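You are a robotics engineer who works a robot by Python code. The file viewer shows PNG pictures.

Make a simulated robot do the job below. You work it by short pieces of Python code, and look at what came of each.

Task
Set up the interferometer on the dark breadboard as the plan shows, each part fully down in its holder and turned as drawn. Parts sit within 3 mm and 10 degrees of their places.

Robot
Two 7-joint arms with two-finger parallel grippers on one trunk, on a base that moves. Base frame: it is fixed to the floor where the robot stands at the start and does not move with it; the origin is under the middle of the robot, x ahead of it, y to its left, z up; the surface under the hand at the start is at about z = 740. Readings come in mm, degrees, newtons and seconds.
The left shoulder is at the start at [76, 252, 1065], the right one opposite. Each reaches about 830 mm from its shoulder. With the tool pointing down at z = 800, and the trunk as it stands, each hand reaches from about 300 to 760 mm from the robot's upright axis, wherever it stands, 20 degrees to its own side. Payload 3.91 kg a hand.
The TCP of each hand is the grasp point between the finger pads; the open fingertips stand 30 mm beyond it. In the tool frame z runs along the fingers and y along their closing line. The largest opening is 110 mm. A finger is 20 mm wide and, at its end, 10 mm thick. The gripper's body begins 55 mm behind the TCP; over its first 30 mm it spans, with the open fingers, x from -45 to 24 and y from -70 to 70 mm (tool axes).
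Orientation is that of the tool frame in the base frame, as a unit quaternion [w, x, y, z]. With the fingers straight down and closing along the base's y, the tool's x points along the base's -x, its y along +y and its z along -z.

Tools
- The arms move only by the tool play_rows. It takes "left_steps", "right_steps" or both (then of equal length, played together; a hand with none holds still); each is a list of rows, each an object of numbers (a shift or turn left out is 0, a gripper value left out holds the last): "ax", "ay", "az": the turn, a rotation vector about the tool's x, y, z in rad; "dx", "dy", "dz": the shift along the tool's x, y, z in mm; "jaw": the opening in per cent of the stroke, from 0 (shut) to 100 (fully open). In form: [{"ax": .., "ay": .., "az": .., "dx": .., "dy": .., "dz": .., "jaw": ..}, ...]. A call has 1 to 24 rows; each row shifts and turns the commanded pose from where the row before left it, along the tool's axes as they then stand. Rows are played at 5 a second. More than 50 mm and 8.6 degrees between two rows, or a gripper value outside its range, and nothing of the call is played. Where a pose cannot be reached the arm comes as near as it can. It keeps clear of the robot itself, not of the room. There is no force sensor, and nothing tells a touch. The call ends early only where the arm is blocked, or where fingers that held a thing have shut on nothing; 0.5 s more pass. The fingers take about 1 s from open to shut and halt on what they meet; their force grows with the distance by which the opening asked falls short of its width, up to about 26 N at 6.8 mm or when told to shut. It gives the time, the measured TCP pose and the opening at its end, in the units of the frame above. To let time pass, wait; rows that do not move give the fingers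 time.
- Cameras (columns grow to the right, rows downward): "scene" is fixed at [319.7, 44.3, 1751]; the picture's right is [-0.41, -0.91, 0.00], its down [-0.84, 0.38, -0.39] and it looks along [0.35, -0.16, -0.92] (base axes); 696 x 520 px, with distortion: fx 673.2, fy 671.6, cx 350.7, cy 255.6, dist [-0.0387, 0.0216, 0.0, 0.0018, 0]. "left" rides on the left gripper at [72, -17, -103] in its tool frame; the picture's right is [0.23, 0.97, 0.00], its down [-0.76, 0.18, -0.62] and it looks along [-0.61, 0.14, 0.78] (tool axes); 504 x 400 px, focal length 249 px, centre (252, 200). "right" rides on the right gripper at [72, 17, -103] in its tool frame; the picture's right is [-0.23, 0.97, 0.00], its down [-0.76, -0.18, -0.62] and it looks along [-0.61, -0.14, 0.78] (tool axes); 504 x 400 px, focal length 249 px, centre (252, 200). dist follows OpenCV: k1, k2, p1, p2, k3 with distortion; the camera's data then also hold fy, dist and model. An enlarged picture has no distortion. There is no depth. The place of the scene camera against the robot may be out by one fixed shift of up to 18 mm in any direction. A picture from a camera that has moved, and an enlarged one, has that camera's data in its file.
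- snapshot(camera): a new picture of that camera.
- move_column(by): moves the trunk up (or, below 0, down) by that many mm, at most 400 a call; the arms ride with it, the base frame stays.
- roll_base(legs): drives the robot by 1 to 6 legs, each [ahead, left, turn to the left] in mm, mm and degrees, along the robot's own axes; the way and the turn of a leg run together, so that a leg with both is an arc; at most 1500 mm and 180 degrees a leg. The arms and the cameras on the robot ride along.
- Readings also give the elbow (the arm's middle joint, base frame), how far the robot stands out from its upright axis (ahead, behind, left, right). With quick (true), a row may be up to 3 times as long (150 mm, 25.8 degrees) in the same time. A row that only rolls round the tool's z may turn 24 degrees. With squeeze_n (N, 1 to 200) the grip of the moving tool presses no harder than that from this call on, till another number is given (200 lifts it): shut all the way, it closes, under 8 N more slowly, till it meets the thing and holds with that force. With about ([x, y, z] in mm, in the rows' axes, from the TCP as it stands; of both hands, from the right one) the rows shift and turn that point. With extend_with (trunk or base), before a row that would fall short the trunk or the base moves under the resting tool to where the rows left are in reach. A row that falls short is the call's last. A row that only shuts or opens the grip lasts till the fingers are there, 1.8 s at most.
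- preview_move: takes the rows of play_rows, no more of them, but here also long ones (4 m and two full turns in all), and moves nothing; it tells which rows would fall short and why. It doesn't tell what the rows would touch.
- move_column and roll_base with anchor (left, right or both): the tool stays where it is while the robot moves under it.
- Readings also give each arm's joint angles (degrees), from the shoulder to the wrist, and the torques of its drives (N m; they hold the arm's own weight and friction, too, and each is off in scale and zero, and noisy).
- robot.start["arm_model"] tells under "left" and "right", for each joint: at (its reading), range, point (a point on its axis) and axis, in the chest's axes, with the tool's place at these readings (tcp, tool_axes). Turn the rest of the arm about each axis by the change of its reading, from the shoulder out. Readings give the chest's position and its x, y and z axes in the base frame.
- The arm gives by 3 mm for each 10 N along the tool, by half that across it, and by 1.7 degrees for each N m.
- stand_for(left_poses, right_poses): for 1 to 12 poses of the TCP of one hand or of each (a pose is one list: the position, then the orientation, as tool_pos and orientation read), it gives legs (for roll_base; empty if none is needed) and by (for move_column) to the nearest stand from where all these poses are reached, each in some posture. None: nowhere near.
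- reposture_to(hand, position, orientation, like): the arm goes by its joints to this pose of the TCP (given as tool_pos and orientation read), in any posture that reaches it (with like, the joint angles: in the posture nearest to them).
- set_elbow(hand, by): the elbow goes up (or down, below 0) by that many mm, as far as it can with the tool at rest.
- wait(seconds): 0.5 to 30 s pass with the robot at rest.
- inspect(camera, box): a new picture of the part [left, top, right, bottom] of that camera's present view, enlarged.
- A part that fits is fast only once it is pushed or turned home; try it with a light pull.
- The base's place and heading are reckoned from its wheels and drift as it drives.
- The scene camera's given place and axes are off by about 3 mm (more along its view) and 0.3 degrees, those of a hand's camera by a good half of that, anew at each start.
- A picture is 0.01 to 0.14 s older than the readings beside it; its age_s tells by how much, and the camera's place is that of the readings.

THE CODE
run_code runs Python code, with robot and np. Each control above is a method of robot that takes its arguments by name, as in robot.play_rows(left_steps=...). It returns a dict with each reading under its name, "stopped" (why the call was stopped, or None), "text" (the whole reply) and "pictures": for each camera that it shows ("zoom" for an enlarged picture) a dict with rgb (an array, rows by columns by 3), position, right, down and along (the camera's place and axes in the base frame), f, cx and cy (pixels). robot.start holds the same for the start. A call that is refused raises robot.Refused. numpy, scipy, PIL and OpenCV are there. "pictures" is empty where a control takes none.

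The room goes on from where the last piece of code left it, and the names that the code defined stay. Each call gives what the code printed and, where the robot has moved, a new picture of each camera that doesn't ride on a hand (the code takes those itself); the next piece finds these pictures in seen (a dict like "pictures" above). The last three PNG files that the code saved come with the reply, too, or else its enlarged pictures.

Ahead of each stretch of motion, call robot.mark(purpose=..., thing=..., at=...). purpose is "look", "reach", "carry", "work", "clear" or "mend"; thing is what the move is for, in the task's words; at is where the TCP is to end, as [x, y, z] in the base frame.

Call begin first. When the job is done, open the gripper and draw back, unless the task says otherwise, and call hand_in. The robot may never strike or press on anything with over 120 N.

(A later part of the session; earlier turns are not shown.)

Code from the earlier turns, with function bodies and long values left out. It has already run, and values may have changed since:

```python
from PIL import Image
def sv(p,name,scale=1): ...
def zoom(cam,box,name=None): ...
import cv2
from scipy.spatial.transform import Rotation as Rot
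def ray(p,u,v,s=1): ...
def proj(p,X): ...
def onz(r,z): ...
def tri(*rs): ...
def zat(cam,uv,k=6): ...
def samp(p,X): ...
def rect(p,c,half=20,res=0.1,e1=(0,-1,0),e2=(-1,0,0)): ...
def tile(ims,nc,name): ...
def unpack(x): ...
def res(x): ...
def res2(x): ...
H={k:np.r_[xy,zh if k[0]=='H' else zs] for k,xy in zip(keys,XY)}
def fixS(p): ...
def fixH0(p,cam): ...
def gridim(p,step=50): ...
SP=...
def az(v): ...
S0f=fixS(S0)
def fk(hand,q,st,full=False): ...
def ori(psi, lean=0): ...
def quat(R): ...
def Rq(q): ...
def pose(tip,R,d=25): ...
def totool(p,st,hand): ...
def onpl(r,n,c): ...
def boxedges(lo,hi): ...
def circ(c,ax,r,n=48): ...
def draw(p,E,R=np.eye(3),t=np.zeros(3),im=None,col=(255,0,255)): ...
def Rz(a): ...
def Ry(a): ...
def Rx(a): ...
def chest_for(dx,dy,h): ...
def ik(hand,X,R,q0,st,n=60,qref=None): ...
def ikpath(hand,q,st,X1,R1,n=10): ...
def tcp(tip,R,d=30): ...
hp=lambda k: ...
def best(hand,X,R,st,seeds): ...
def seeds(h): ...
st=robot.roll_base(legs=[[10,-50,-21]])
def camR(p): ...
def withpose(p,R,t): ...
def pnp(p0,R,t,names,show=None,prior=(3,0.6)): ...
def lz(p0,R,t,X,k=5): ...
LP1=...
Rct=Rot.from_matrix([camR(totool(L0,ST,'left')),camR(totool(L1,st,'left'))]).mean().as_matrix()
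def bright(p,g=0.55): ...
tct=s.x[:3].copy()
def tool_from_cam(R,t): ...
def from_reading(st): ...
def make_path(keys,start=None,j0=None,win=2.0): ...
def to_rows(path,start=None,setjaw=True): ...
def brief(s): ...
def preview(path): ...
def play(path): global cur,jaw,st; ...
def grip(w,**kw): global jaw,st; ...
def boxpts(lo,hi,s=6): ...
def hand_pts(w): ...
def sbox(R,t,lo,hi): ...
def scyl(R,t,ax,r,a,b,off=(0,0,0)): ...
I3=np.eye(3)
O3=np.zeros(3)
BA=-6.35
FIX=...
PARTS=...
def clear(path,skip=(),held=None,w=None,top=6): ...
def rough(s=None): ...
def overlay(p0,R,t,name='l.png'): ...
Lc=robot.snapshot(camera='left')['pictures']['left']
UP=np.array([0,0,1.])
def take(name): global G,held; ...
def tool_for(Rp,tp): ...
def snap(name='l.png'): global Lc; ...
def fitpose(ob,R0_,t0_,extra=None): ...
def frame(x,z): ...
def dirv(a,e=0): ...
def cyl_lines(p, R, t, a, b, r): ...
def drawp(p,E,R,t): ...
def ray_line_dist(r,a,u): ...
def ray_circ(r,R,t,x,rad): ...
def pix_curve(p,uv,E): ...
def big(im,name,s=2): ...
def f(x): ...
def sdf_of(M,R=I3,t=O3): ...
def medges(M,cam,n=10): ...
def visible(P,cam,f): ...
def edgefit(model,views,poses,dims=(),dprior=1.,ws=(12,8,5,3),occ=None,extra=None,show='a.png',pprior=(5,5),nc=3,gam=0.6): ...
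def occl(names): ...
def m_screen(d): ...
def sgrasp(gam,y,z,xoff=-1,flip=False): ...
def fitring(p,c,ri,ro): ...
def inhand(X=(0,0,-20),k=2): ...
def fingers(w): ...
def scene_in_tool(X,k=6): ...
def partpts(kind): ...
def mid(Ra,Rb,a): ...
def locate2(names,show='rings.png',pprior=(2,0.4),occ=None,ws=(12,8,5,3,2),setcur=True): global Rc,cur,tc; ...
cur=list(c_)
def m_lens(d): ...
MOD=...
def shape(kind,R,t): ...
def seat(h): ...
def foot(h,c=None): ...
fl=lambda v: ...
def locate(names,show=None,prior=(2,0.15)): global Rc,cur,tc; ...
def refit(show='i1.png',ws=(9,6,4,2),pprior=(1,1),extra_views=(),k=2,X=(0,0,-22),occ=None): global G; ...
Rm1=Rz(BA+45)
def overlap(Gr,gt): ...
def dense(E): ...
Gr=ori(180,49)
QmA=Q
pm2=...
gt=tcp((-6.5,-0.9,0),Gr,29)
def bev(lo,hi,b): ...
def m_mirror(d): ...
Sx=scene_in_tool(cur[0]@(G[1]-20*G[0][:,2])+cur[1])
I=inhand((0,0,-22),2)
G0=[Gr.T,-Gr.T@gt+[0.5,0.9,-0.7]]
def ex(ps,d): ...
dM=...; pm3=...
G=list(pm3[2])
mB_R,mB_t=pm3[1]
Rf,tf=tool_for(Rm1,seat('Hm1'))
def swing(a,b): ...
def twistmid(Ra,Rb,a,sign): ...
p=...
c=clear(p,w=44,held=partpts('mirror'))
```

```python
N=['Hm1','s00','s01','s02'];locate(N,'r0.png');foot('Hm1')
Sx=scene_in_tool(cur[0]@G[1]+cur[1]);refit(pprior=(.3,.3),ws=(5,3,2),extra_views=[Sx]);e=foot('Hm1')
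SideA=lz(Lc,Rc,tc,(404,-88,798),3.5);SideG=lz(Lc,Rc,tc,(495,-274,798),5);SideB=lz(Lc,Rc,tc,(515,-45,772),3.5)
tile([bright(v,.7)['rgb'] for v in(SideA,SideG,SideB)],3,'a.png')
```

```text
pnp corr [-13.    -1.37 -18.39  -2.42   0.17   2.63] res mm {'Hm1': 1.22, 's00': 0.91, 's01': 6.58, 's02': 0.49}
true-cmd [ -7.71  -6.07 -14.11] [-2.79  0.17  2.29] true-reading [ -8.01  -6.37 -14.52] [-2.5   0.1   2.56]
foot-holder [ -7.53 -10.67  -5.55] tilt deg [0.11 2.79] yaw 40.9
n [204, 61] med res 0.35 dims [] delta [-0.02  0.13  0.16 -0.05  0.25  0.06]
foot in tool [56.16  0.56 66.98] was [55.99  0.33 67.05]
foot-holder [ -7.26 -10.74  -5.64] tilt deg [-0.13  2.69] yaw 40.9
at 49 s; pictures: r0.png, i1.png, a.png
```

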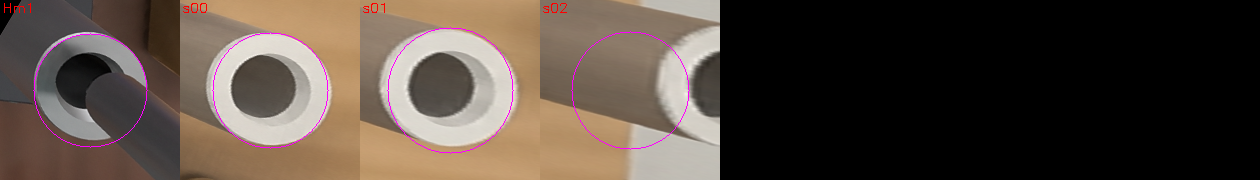

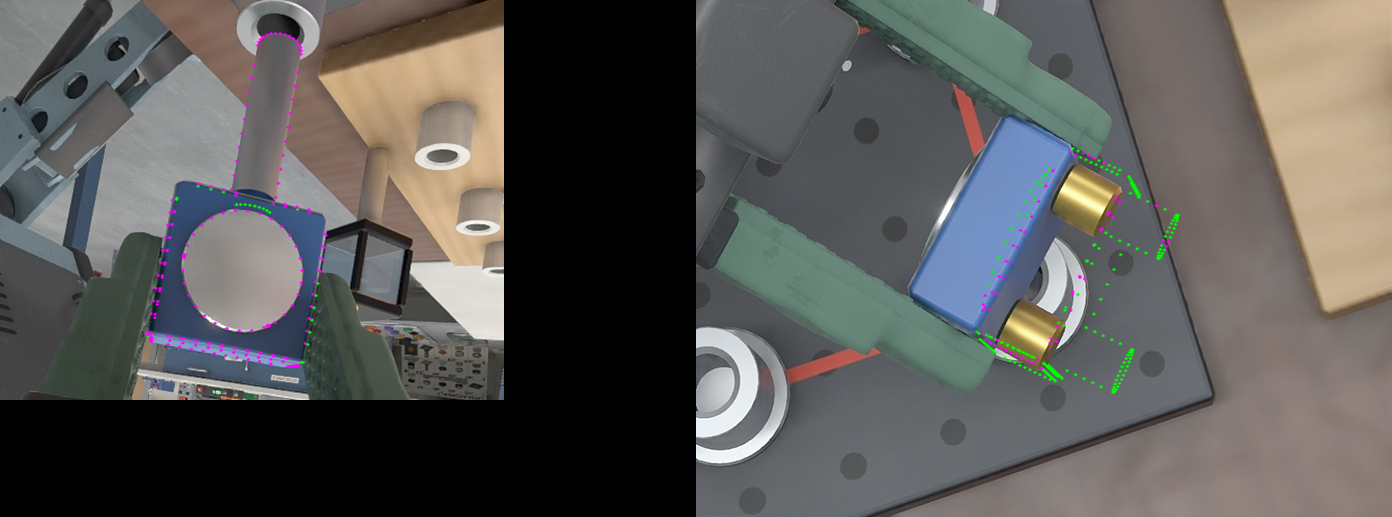

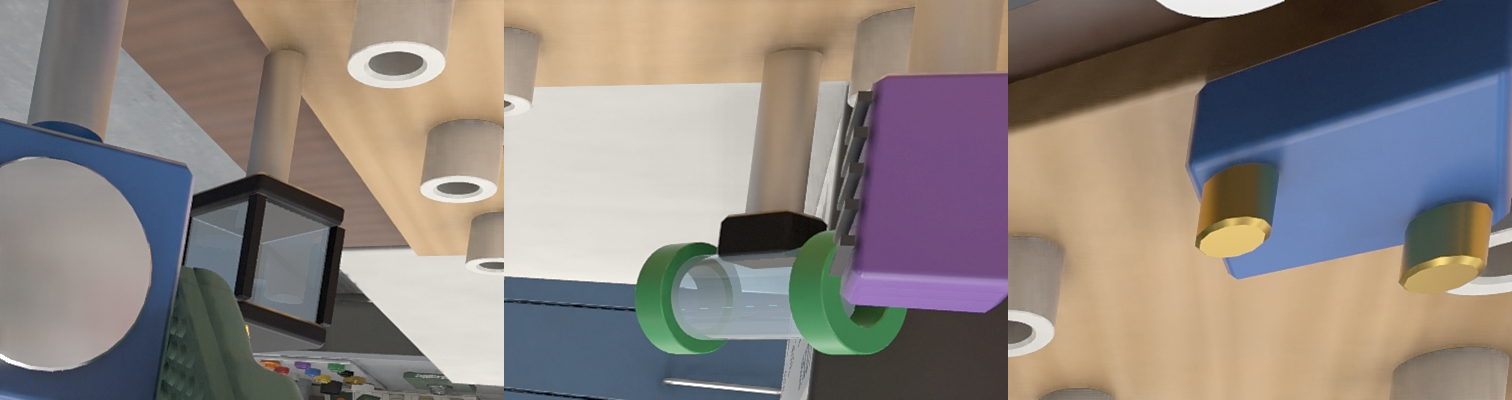

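```python
cur=[p[-1][0],p[-1][1]];G=list(pm3[2])
locate_=locate
def locate(names,show=None,prior=(2,0.15)):
    global cur,Rc,tc
    c=list(cur);locate_(names,show,prior);Rr,tr=from_reading(st)
    if np.linalg.norm(cur[1]-tr)>5 or np.degrees(Rot.from_matrix(cur[0]@Rr.T).magnitude())>0.7:
        cur=c;Rc,tc=rough();raise RuntimeError('bad fix, discarded')
N=['Hm1','s00','s01'];locate(N,'r0.png');foot('Hm1')
Sx=scene_in_tool(cur[0]@G[1]+cur[1]);refit(pprior=(.3,.3),ws=(7,5,3,2),extra_views=[Sx]);e=foot('Hm1')
SideA,SideG,SideB=[withpose(v,Rc,tc) for v in(SideA,SideG,SideB)]
```

```text
pnp corr [-0.27  1.24 -2.12  0.25  0.    0.45] res mm {'Hm1': 0.26, 's00': 0.61, 's01': 0.14}
true-cmd [ 1.5   0.28 -2.41] [-0.12  0.02  0.11] true-reading [ 1.19 -0.02 -2.82] [ 0.17 -0.06  0.38]
foot-holder [1.49 0.08 5.61] tilt deg [0.02 0.12] yaw 38.8
n [198, 148] med res 0.42 dims [] delta [ 0.65 -0.24 -0.95 -0.32 -0.53  0.25]
foot in tool [56.22  0.56 66.56] was [55.99  0.33 67.05]
foot-holder [2.03 0.22 5.76] tilt deg [0.18 0.77] yaw 38.8
at 49 s; pictures: r0.png, i1.png
```

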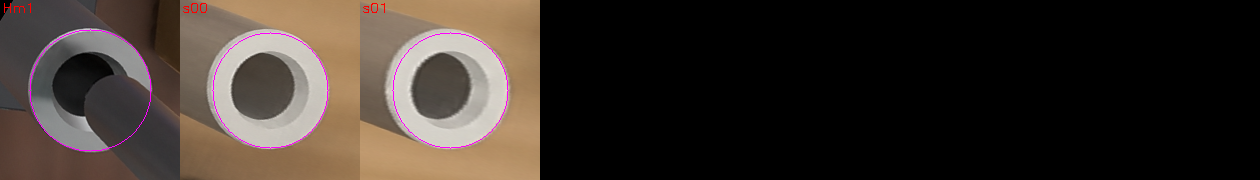

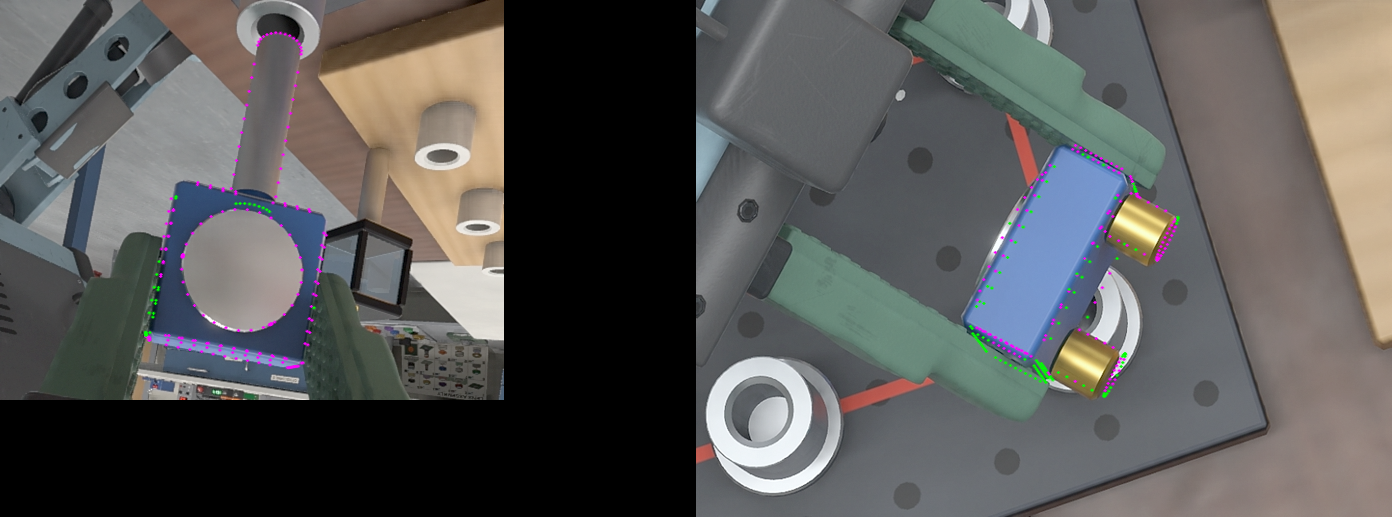

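```python
def fitring(p,c,ri,ro):
    # gradient-magnitude template search with known radii, then fine fit
    res=0.15;im=rect(p,c,21,res).astype(np.float32);im=cv2.GaussianBlur(im,(0,0),1.2)
    gx=cv2.Sobel(im,cv2.CV_32F,1,0);gy=cv2.Sobel(im,cv2.CV_32F,0,1);n=im.shape[0];m=45
    S=np.zeros((2*m+1,2*m+1),np.float32);I,J=np.meshgrid(np.arange(-m,m+1),np.arange(-m,m+1),indexing='ij')
    for th in np.linspace(0,2*np.pi,90,endpoint=False):
        g=np.sqrt(np.linalg.norm(gx*np.cos(th)+gy*np.sin(th),axis=2)).astype(np.float32)
        for r,w in((ro,1.),(ri,.7)):
            S+=w*cv2.remap(g,(J+n/2-.5+r/res*np.cos(th)).astype(np.float32),(I+n/2-.5+r/res*np.sin(th)).astype(np.float32),cv2.INTER_LINEAR)
    S=cv2.resize(S,None,fx=5,fy=5,interpolation=cv2.INTER_CUBIC);i,j=np.unravel_index(S.argmax(),S.shape)
    return np.array(c)+[-((i-2)/5-m)*res,-((j-2)/5-m)*res,0],ri,ro,0
import inspect as _i
_fr=fitring
def fitring(p,c,ri,ro):return _fr(p,c,*((8.14,12.45) if ro>12.2 else (7.75,12.0)))
cur=[p[-1][0],p[-1][1]];G=list(pm3[2])
locate(N,'r0.png',prior=(1.5,0.08));foot('Hm1')
Sw=fixS(zat('scene',proj(S0f,cur[0]@G[1]+cur[1])))
Rw=cur[0]@G[0];tw=cur[0]@G[1]+cur[1]
E=boxedges((-12.86,-22,-22),(4.17,22,22))+[circ((-24.7,14,-14),0,5),circ((-24.7,-14,14),0,5),circ((6.8,0,0),0,16.2)]
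big(draw(Sw,E,Rw,tw)[90:430,180:540],'a.png',2.6)
Q=lz(Lc,Rc,tc,H['Hm1']+UP*3,5);big(draw(Q,[circ((0,0,-67),2,6.35)]+cyl_lines(Q,Rw,tw,(0,0,-67),(0,0,-21),6.35),Rw,tw,im=draw(Q,[circ(H['Hm1'],2,12.5),circ(H['Hm1'],2,8.14)],col=(0,255,0))),'b.png')
```

```text
pnp corr [ 0.09  1.1  -2.16  0.24 -0.01  0.35] res mm {'Hm1': 0.42, 's00': 0.54, 's01': 0.11}
true-cmd [ 1.71  0.28 -2.45] [-0.13  0.    0.02] true-reading [ 1.4  -0.02 -2.86] [ 0.16 -0.07  0.28]
foot-holder [1.71 0.08 5.57] tilt deg [0.   0.13] yaw 38.7
at 49 s; pictures: r0.png, a.png, b.png
```

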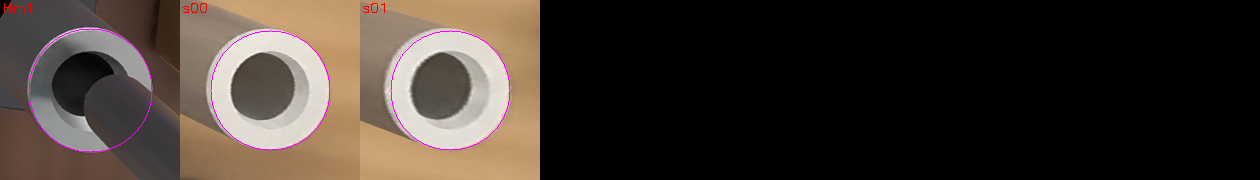

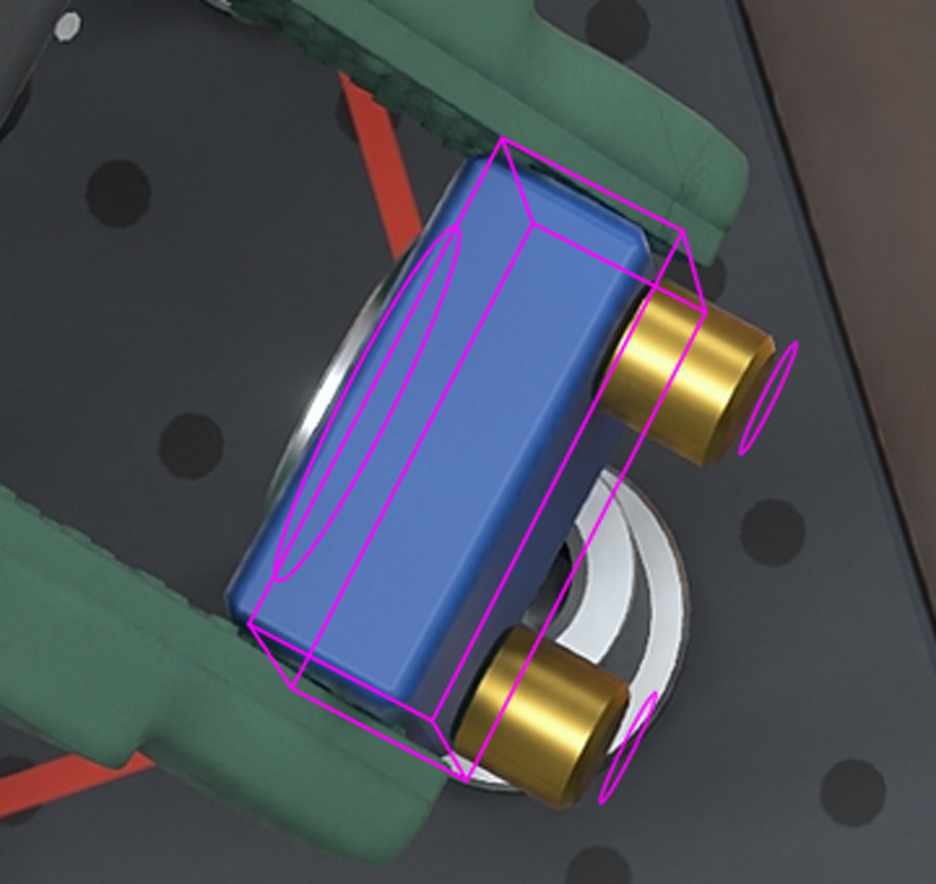

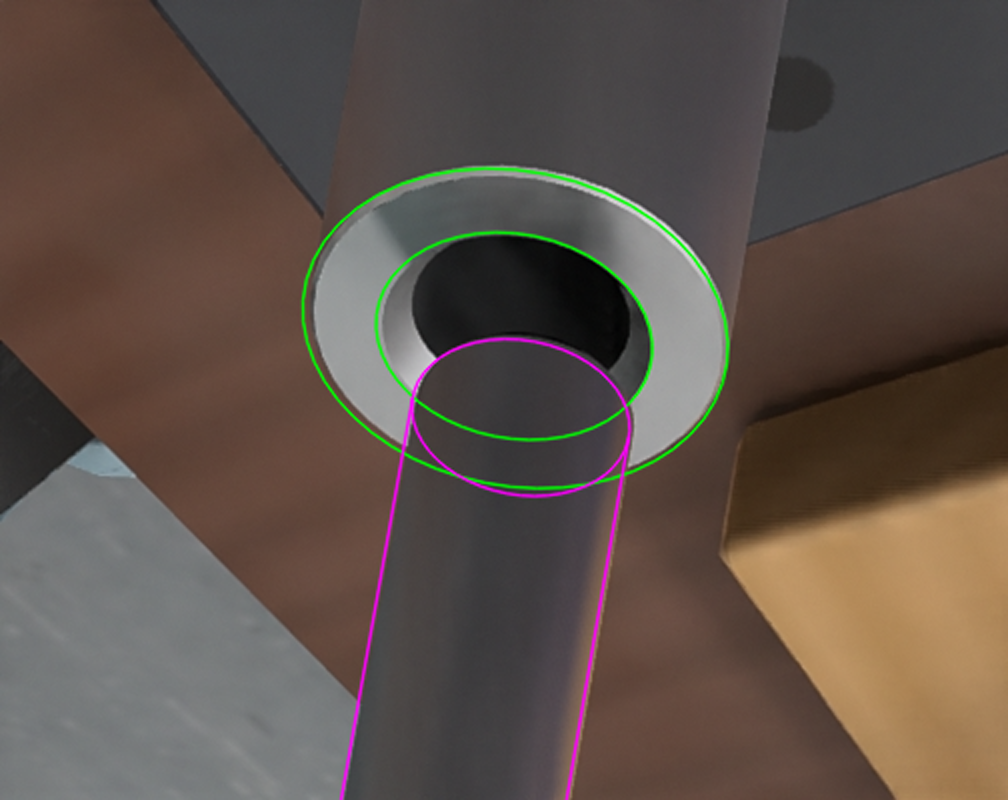

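```python
FE=boxedges((-9.65,22,0),(9.65,32,28.3))+boxedges((-9.65,-32,0),(9.65,-22,28.3))
c0=list(cur)
# slide the camera along its ray to the holder, with the orientation from the reading
Rr,tr=from_reading(st);Rn=Rot.from_rotvec(np.radians([-0.05,-0.06,0.0])).as_matrix()@Rr
Qh=withpose(Q,Rn@Rct,O3);uvh=proj(Q,H['Hm1'])+[3,-1];d=ray(Qh,*uvh)[1]
ims=[]
for L in np.linalg.norm(H['Hm1']-tc)+np.array([1.5,3]):
    tcam=H['Hm1']-d*L;tn=tcam-Rn@tct;print(L,tn-tr);foot('Hm1',[Rn,tn])
    im=draw(Sw,E,Rn@G[0],Rn@G[1]+tn);im=draw(Sw,FE,Rn,tn,im=im,col=(255,255,0));ims.append(cv2.resize(im[90:440,220:520],None,fx=2.5,fy=2.5,interpolation=cv2.INTER_CUBIC))
tile(ims,2,'a.png')
# distance from the silhouette width of holder and post
Qw=withpose(Q,Rn@Rct,O3)
for nm,a,b,r in(('holder',(343,105),(767,120),12.5),('post',(372,620),(597,640),6.35)):
    da=ray(Qw,*a,2)[1];db=ray(Qw,*b,2)[1];print(nm,r/np.sin(np.radians(abs(az(da)-az(db))/2)),(az(da)+az(db))/2)
print(np.linalg.norm((H['Hm1']-tc)[:2]),np.linalg.norm((Rn@(G[1]-67*G[0][:,2]-tct))[:2]))
```

```text
176.80496197955569 [ 2.    1.27 -1.86]
foot-holder [2.25 1.11 6.6 ] tilt deg [0.01 0.34] yaw 38.4
178.30496197955569 [ 2.84  2.12 -0.96]
foot-holder [3.08 1.96 7.51] tilt deg [0.01 0.34] yaw 38.4
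holder 141.72119560015324 -134.28343058027326
post 135.74413488001758 -133.86767914934683
139.34022457286494 138.37647773760202
at 49 s; pictures: a.png
```

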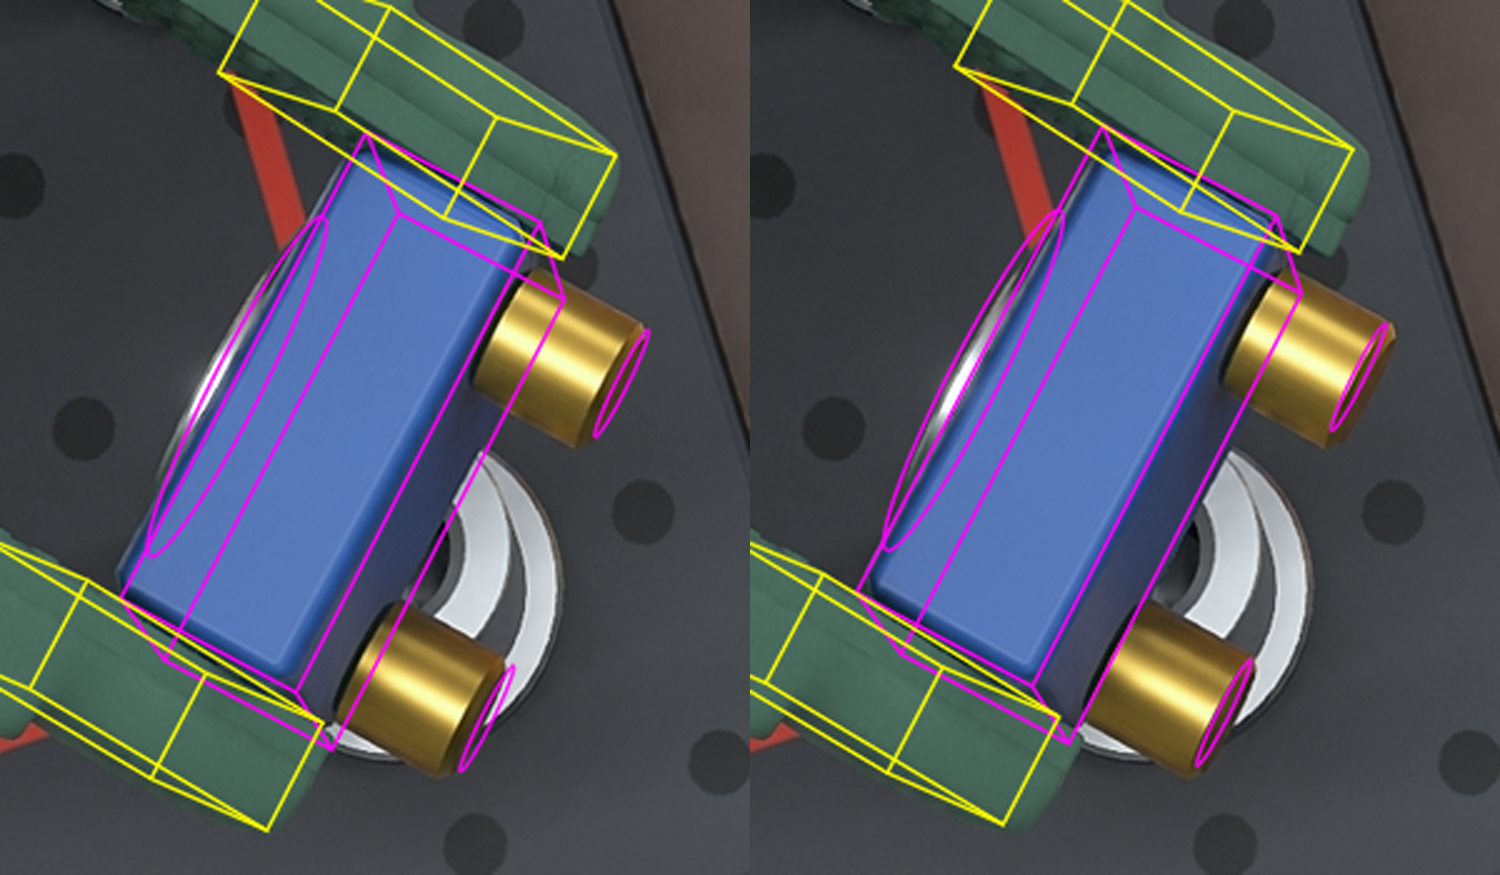

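```python
tcam=H['Hm1']-d*(np.linalg.norm(H['Hm1']-tc)+2.4);cur=[Rn,tcam-Rn@tct];Rc,tc=rough();foot('Hm1')
SideA,SideG,SideB=[withpose(v,Rc,tc) for v in(SideA,SideG,SideB)]
for k in('s00','s01'):
    q=lz(Lc,Rc,tc,H[k],6);c=fitring(q,H[k],7.7,12)[0];v=c-tc;s_=((H[k]-tc)[:2]@v[:2])/(v[:2]@v[:2]);print(k,c-H[k],tc+v*s_-H[k])
Rf,tf=tool_for(Rm1,seat('Hm1'))
play(make_path([(Rf,tf+UP*34,None,4),(Rf,tf+UP*23,None,4.5)],win=1))
snap();refit(pprior=(.3,.3),ws=(5,3,2));foot('Hm1')
Q=lz(Lc,*rough(),H['Hm1']+UP*3,5);big(draw(Q,[circ(H['Hm1'],2,12.5),circ(H['Hm1'],2,8.14)],col=(0,255,0)),'b.png')
```

```text
foot-holder [2.75 1.62 7.14] tilt deg [0.01 0.34] yaw 38.4
s00 [-1.41 -2.43  0.  ] [-0.3   0.13  1.46]
s01 [-1.89 -4.05  0.  ] [-0.45  0.15  1.71]
t 50.0 stopped None pos [450.27  50.36 868.7 ] err [-1.71 -1.58 -0.69] [0.25 0.2  0.14] w 43.8
  q [136.7, 69.0, -120.8, 112.5, -40.2, 69.5, 84.6] tq [11.66, -4.09, 10.6, 0.49, 1.0, -0.06, 0.33] elbow [401.5, 391.5, 1088.9] base [-1.6, -51.2, -20.9] chest [56.1, -72.5, 1078.3]
n [190] med res 0.26 dims [] delta [ 0.01  0.15  0.09 -0.02 -0.05  0.03]
foot in tool [55.96  0.53 67.19] was [55.99  0.33 67.05]
foot-holder [ 0.03 -0.23 -7.07] tilt deg [0.02 0.06] yaw 38.6
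at 50 s; pictures: scene, l.png, i1.png, b.png
```

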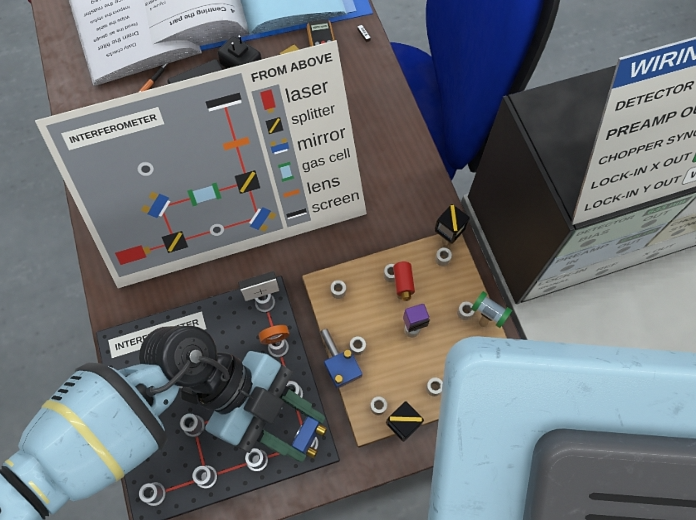

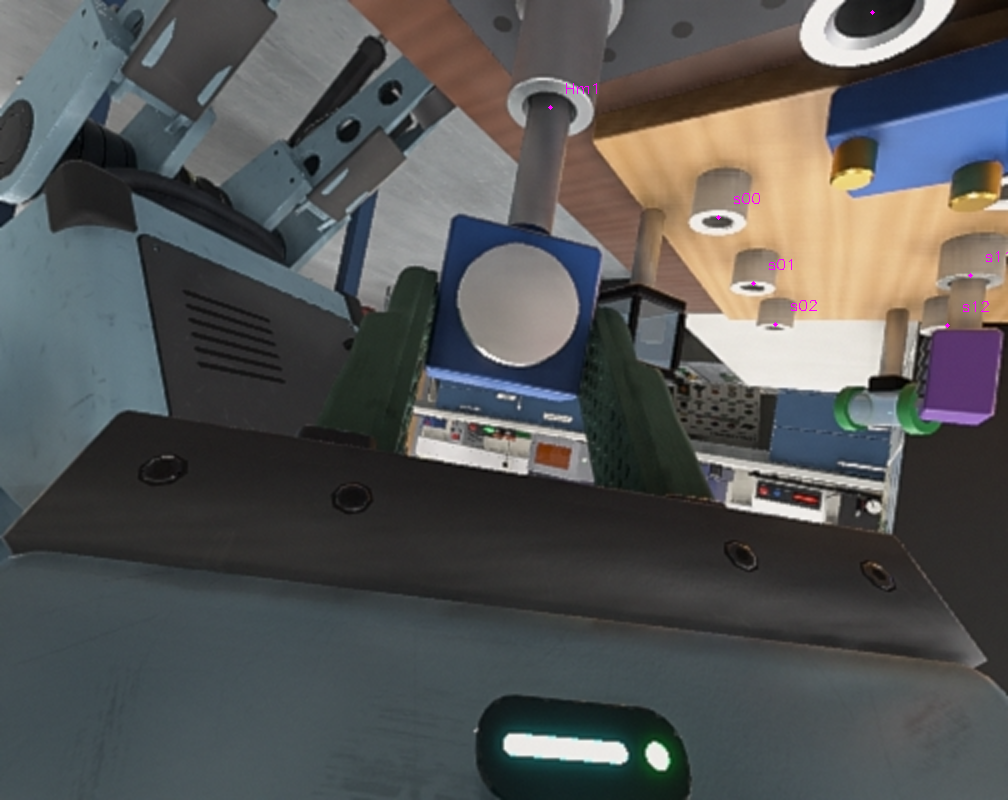

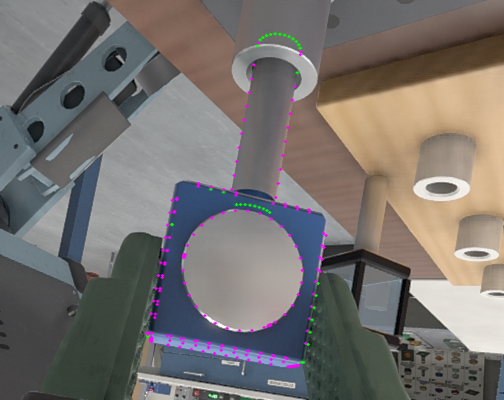

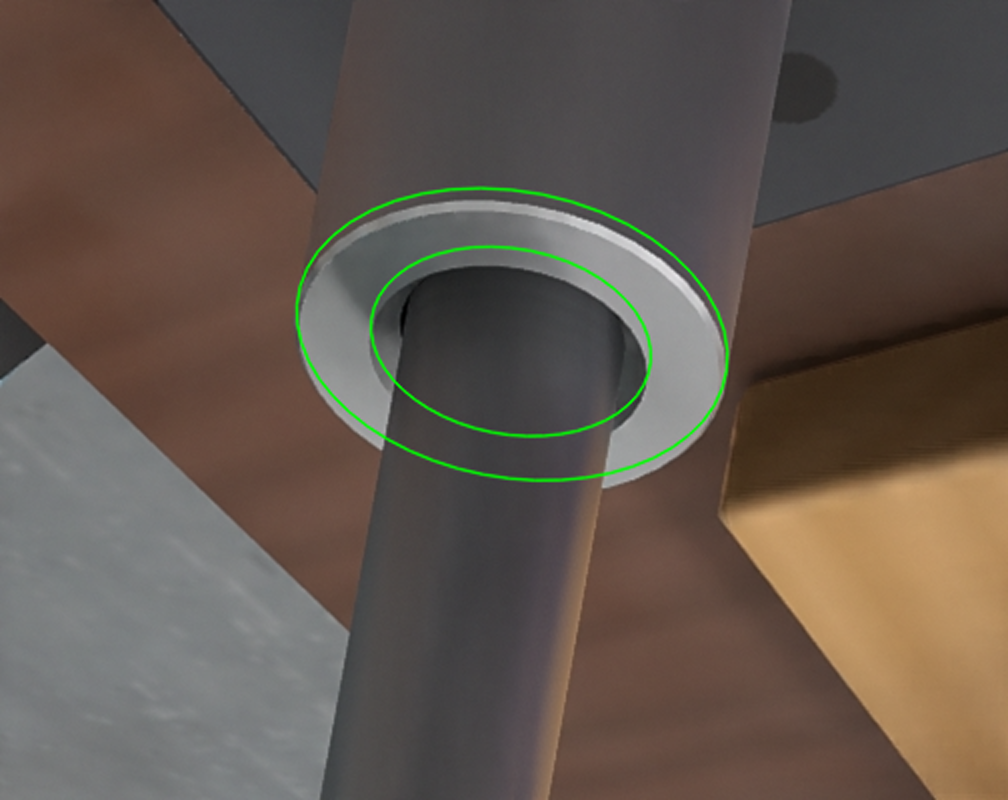

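```python
for k in H:
    if k[0]=='s':H[k]=onz((S0f['position'],H[k]-S0f['position']),774.);FIX[k]=scyl(I3,H[k],2,12.2,-40,0)
play(make_path([(Rf,tf-UP*1.0,None,6)],win=1.2))
def depth(h):
    """depth of the held post in its holder, from where the holder's rim is seen on the post's axis"""
    R,t=rough();q=lz(Lc,R,t,H[h],4);c=fitring(q,H[h],8,12.5)[0];d=cur[0].T@(c-t);d/=np.linalg.norm(d)
    X,e=tri((tct,d),(G[1],G[0][:,2]));D=67+(X-G[1])@G[0][:,2];print('depth',round(D,2),'miss',round(2*e[0],2));return D
snap();refit(pprior=(.3,.3),ws=(5,3,2));depth('Hm1')
PARTS['mA']=('mirror',Rm1,seat('Hm1'))
def m_split(d):return [('b',(-d[0],-d[0],d[1]),(d[0],d[0],d[2])),('c',2,6.35,-67,-15)]
SsA=fixS(zat('scene',(404,420)))
def ex(ps,d):return np.concatenate([np.r_[np.degrees(R[:2,2])*20,(t[2]-821)*10] for R,t in ps])
pS,dP=edgefit(m_split,[(SsA,0),(LP1['sA'],0),(SideA,0),(SP['sB'],1),(LP1['sB'],1)],[PARTS['sA'][1:],PARTS['sB'][1:]],[18,-21,22],ws=(8,5,3,2),extra=ex,show='f1.png')
print([(az(R[:,0]),t) for R,t in pS])
```

```text
t 51.4 stopped None pos [449.38  51.17 846.2 ] err [-2.6  -0.78  0.81] [0.04 0.35 0.06] w 43.8
  q [133.5, 68.3, -121.3, 111.3, -40.9, 67.5, 82.0] tq [10.03, -4.25, 9.77, -0.09, -0.03, -0.08, 0.25] elbow [405.9, 385.3, 1078.8] base [-1.6, -51.2, -20.9] chest [56.4, -71.2, 1078.2]
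n [173] med res 0.28 dims [] delta [-0.04  0.02  0.08  0.01 -0.07 -0.  ]
foot in tool [55.87  0.54 67.32] was [55.96  0.53 67.19]
depth 30.42 miss 0.0
n [82, 76, 91, 105, 73] med res 0.36 dims [ 17.71 -19.76  22.09] delta [-0.19  0.16  0.03 -0.04 -0.01 -0.28 -0.99  0.94  0.02  0.01 -0.03  0.12]
[(np.float64(18.417508694434733), array([404.21, -88.24, 821.03])), (np.float64(24.216107999627262), array([ 640.31, -286.36,  821.02]))]
at 51 s; pictures: scene, l.png, i1.png
```

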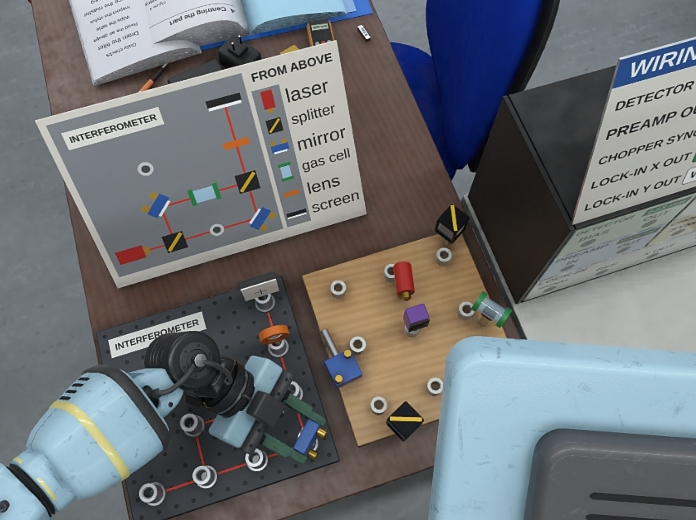

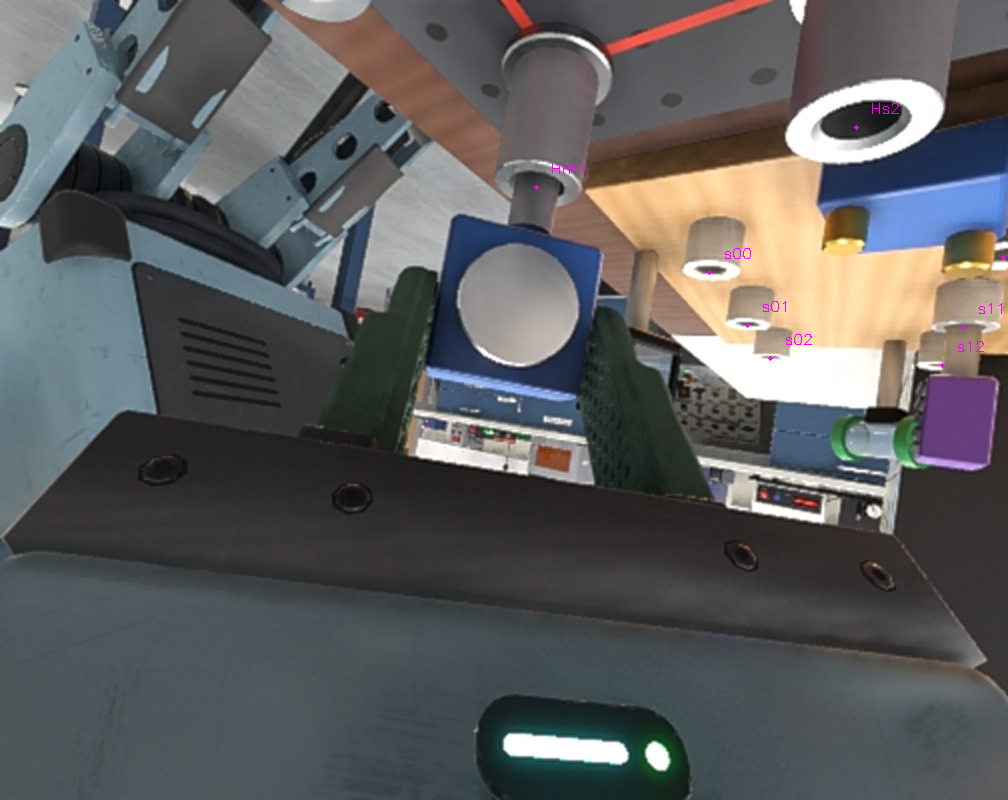

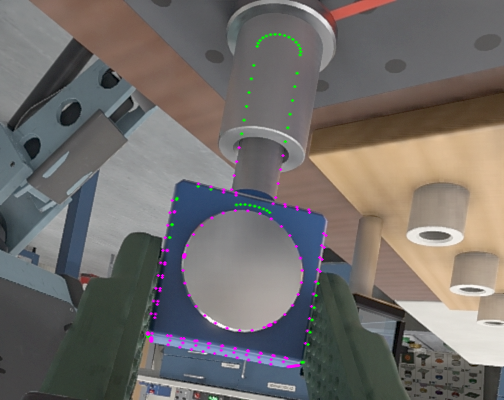

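```python
MOD['split']=m_split([17.8,-20,22.1]);PARTS['sA']=('split',*pS[0]);PARTS['sB']=('split',*pS[1])
_,Ra,ta=PARTS['sA'];Ra=Rz(az(Ra[:,0]))
Gr=ori(180,20);gt=tcp((-6,0,-18),Gr,29);Rg=Ra@Gr;tg=Ra@gt+ta;pre=tg-Rg[:,2]*58
RsA=Rz(BA+90);Rf,tf=RsA@Gr,RsA@gt+seat('Hs1')
back=cur[1]+UP*32-cur[0][:,2]*20
p=make_path([(cur[0],back,60,18),(Rg,pre-Rg[:,2]*25,60,32),(Rg,pre,60,20)],j0=60,win=1.6)
p2=make_path([(Rg,tg+UP*120,0,45),(Rf,tf+UP*110,0,45),(Rf,tf,0,45)],start=(Rg,tg),win=.5)
c=clear(p);print(len(p),preview(p[1::2]+[(Rg,tg,0)]+p2),c,clear([(Rg,tg,56)]))
assert c[0][1][0]>5
robot.mark(purpose='clear',thing='mirror',at=fl(back));grip(60)
snap();refit(pprior=(.5,.5),ws=(6,4,2),show=None);depth('Hm1')
robot.mark(purpose='reach',thing='splitter',at=fl(tg));play(p);snap()
```

```text
10 every row is in reach [(('f+', 'mA'), (7.8, 1)), (('f-', 'mA'), (8.3, 1)), (('f+', 'sA'), (16.6, 9)), (('f-', 'sA'), (16.6, 9)), (('f+', 'Hm1'), (37.6, 0)), (('f-', 'Hm1'), (37.9, 0))] [(('f+', 'sA'), (10.2, 0)), (('f-', 'sA'), (10.2, 0)), (('f+', 's01'), (37.0, 0)), (('body', 'sA'), (38.2, 0)), (('f+', 'tray'), (44.6, 0)), (('f-', 's00'), (44.7, 0))]
t 52.4 stopped None pos [449.79  52.07 845.7 ] err [-2.2   0.12  0.31] [0.04 0.35 0.06] w 59.7
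  q [133.4, 68.3, -121.3, 111.2, -41.0, 67.5, 81.8] tq [11.17, -4.21, 9.84, 1.53, 0.86, 0.0, 0.27] elbow [404.7, 386.2, 1079.6] base [-1.5, -51.2, -20.9] chest [56.6, -71.1, 1078.1]
n [192] med res 0.43 dims [] delta [-1.81  0.51  0.05  0.02  0.46 -0.15]
foot in tool [54.41  0.9  66.97] was [55.87  0.54 67.32]
depth 30.62 miss 0.04
t 54.9 stopped None pos [424.62 -82.76 883.6 ] err [-2.12 -2.03 -1.18] [0.18 0.12 0.19] w 59.7
  q [145.0, 36.8, -118.9, 115.4, -57.9, 63.6, 103.2] tq [13.75, -3.18, 10.15, -0.37, 0.27, -0.17, 0.2] elbow [472.6, 229.0, 1164.6] base [-1.5, -51.2, -20.9] chest [56.6, -71.1, 1078.4]
at 55 s; pictures: scene, l.png
```

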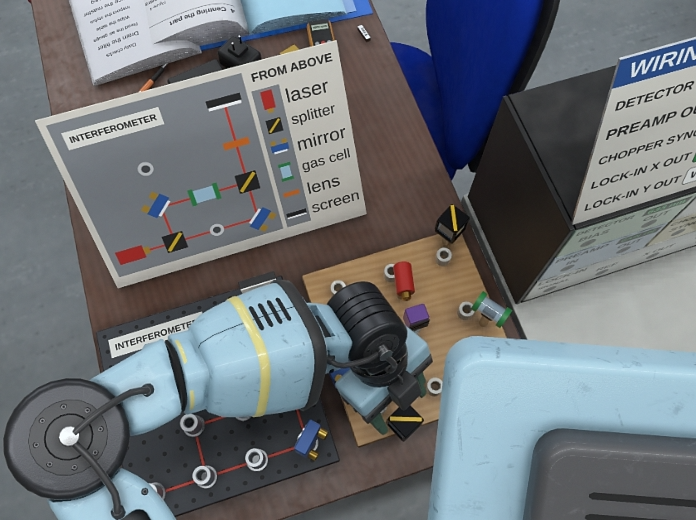

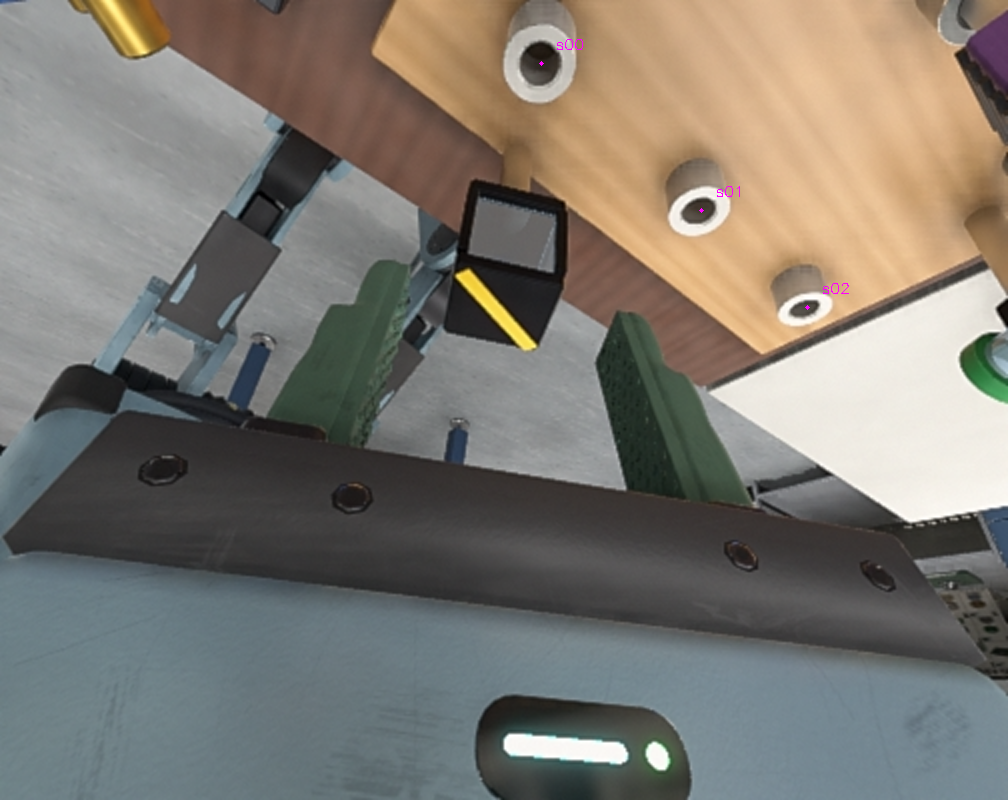

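```python
locate(['s00','s01','s02'],'r0.png')
Q=lz(Lc,Rc,tc,ta-UP*15,3);QsA=Q
pS,dP=edgefit(m_split,[(Q,0),(SsA,0),(LP1['sA'],0),(SideA,0),(SP['sB'],1),(LP1['sB'],1)],pS,dP,ws=(6,4,3,2),extra=ex,show='f1.png')
print([(az(R[:,0]),t) for R,t in pS])
Ra=Rz(az(pS[0][0][:,0]));ta=pS[0][1];PARTS['sA']=('split',Ra,ta);Rg=Ra@Gr;tg=Ra@gt+ta;MOD['split']=m_split(dP)
p=make_path([(Rg,tg-Rg[:,2]*38,54,20),(Rg,tg,46,16)],win=1.2);c=clear(p);print(c);assert c[0][1][0]>4
play(p);snap();locate(['s00','s01'],None);print('off',Rg.T@(cur[1]-tg))
assert abs((Rg.T@(cur[1]-tg))[1])<1.5
grip(0);take('sA');refit('i0.png',pprior=(.5,.5))
```

```text
pnp corr [ 0.93  0.68  0.09  0.07 -0.02  0.06] res mm {'s00': 0.05, 's01': 0.07, 's02': 0.04}
true-cmd [ 0.85 -0.83 -0.7 ] [0.17 0.04 0.18] true-reading [2.98 1.19 0.49] [-0.01 -0.08 -0.01]
n [87, 83, 77, 81, 106, 72] med res 0.36 dims [ 17.71 -19.79  21.16] delta [ 0.01 -0.06 -0.01  0.    0.01  0.1   0.18 -0.2  -0.04  0.02  0.01 -0.05]
[(np.float64(18.513918452409452), array([404.21, -88.3 , 821.02])), (np.float64(24.168845275531382), array([ 640.5 , -286.57,  820.99]))]
[(('f+', 'sA'), (5.3, 4)), (('f-', 'sA'), (5.3, 4)), (('body', 'sA'), (39.2, 4)), (('f+', 's01'), (40.8, 4)), (('f-', 's00'), (42.7, 4)), (('f+', 's00'), (44.4, 4))]
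t 56.3 stopped None pos [404.38 -87.91 830.4 ] err [-3.55 -0.86  0.13] [-0.1  -0.29  0.15] w 47.2
  q [140.0, 34.3, -122.2, 118.0, -65.4, 56.0, 107.9] tq [13.59, -3.16, 9.5, 0.21, 0.27, -0.13, 0.22] elbow [479.4, 210.9, 1140.8] base [-1.5, -51.2, -20.9] chest [56.6, -71.1, 1078.4]
pnp corr [-0.88  1.78  0.11  0.04  0.01  0.05] res mm {'s00': 0.05, 's01': 0.04}
true-cmd [-1.72  0.83  0.06] [-0.14 -0.34  0.13] true-reading [ 1.82  1.69 -0.07] [-0.04 -0.05 -0.02]
off [-1.31 -1.33  0.41]
t 56.8 stopped None pos [404.48 -88.01 830.4 ] err [-1.72 -1.79  0.07] [-0.07  0.03  0.04] w 35.8
  q [139.9, 34.3, -122.2, 118.0, -65.4, 56.0, 107.9] tq [13.49, -2.3, 9.44, 0.37, 0.36, -0.06, 0.23] elbow [479.4, 210.9, 1140.8] base [-1.5, -51.2, -20.9] chest [56.6, -71.1, 1078.4]
n [92] med res 0.25 dims [] delta [-0.25 -1.   -0.24 -0.63 -0.33 -0.22]
foot in tool [22.74  0.61 72.59] was [23.36  1.01 72.7 ]
at 57 s; pictures: scene, r0.png, l.png, i0.png
```

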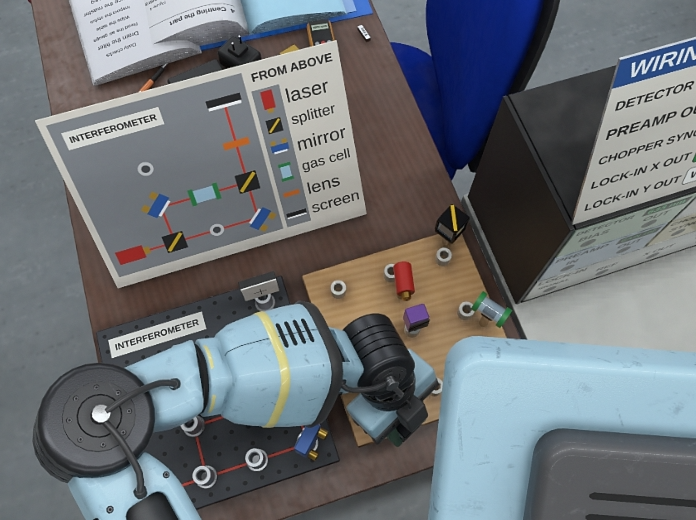

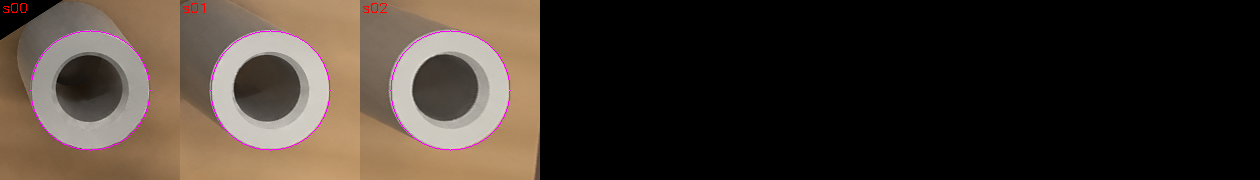

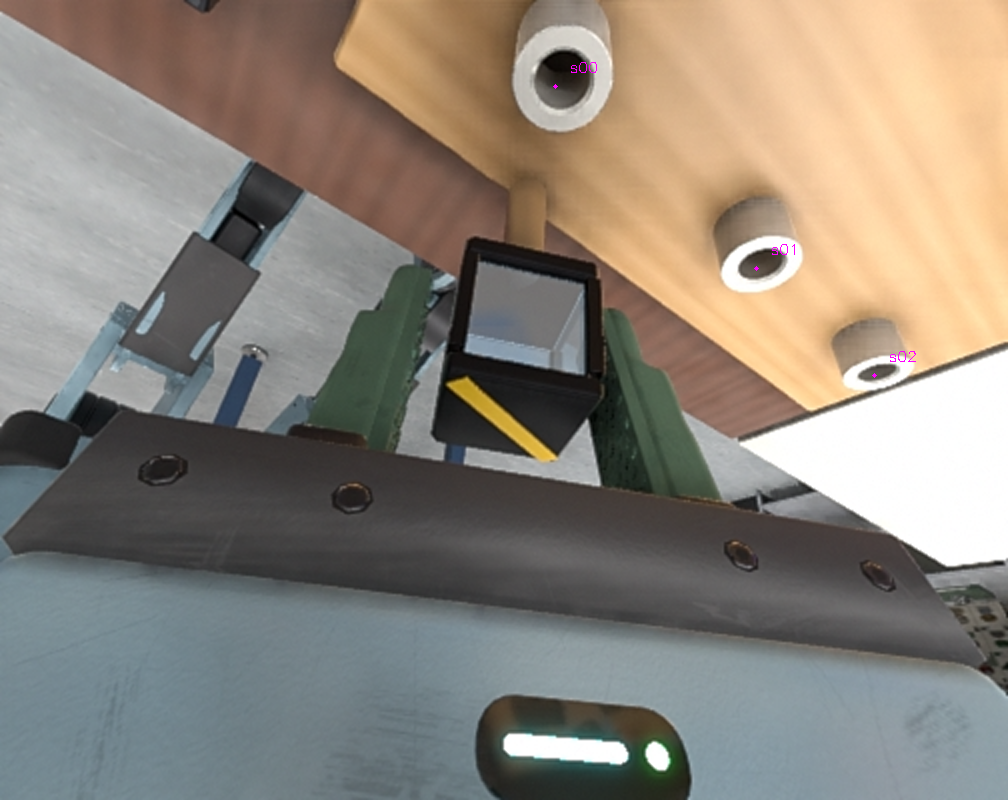

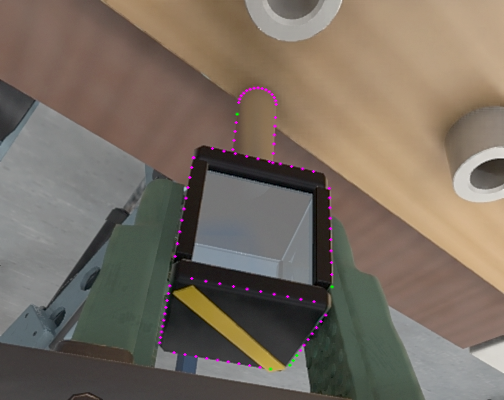

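```python
Rf,tf=tool_for(RsA,seat('Hs1'));robot.mark(purpose='carry',thing='splitter',at=fl(tf))
p=make_path([(cur[0],cur[1]+UP*30,None,22),(mid(cur[0],Rf,.25),cur[1]+[0,35,122],None,36),(mid(cur[0],Rf,.8),tf+[-15,-55,118],None,38),(Rf,tf+UP*58,None,30),(Rf,tf+UP*38,None,16)],win=1.8)
c=clear(p,w=36,held=partpts('split'));print(len(p),preview(p+[(Rf,tf,0)]),c)
assert c[0][1][0]>5
play(p);snap()
```

```text
16 every row is in reach [(('part', 'tray'), (6.9, 0)), (('part', 'Hs1'), (9.0, 15)), (('part', 'table'), (20.9, 0)), (('part', 's00'), (27.5, 1)), (('part', 'mA'), (29.3, 7)), (('f-', 's00'), (45.9, 0))]
t 60.5 stopped None pos [456.51 194.62 874.2 ] err [-2.04 -0.61  0.14] [-0.01  0.26 -0.27] w 35.8
  q [141.4, 101.3, -109.7, 131.0, -78.8, 78.9, 133.6] tq [4.97, -5.87, 10.01, 1.51, 0.46, -0.22, 0.23] elbow [248.9, 478.9, 1044.8] base [-1.5, -51.2, -20.9] chest [56.8, -71.0, 1077.8]
at 60 s; pictures: scene, l.png
```

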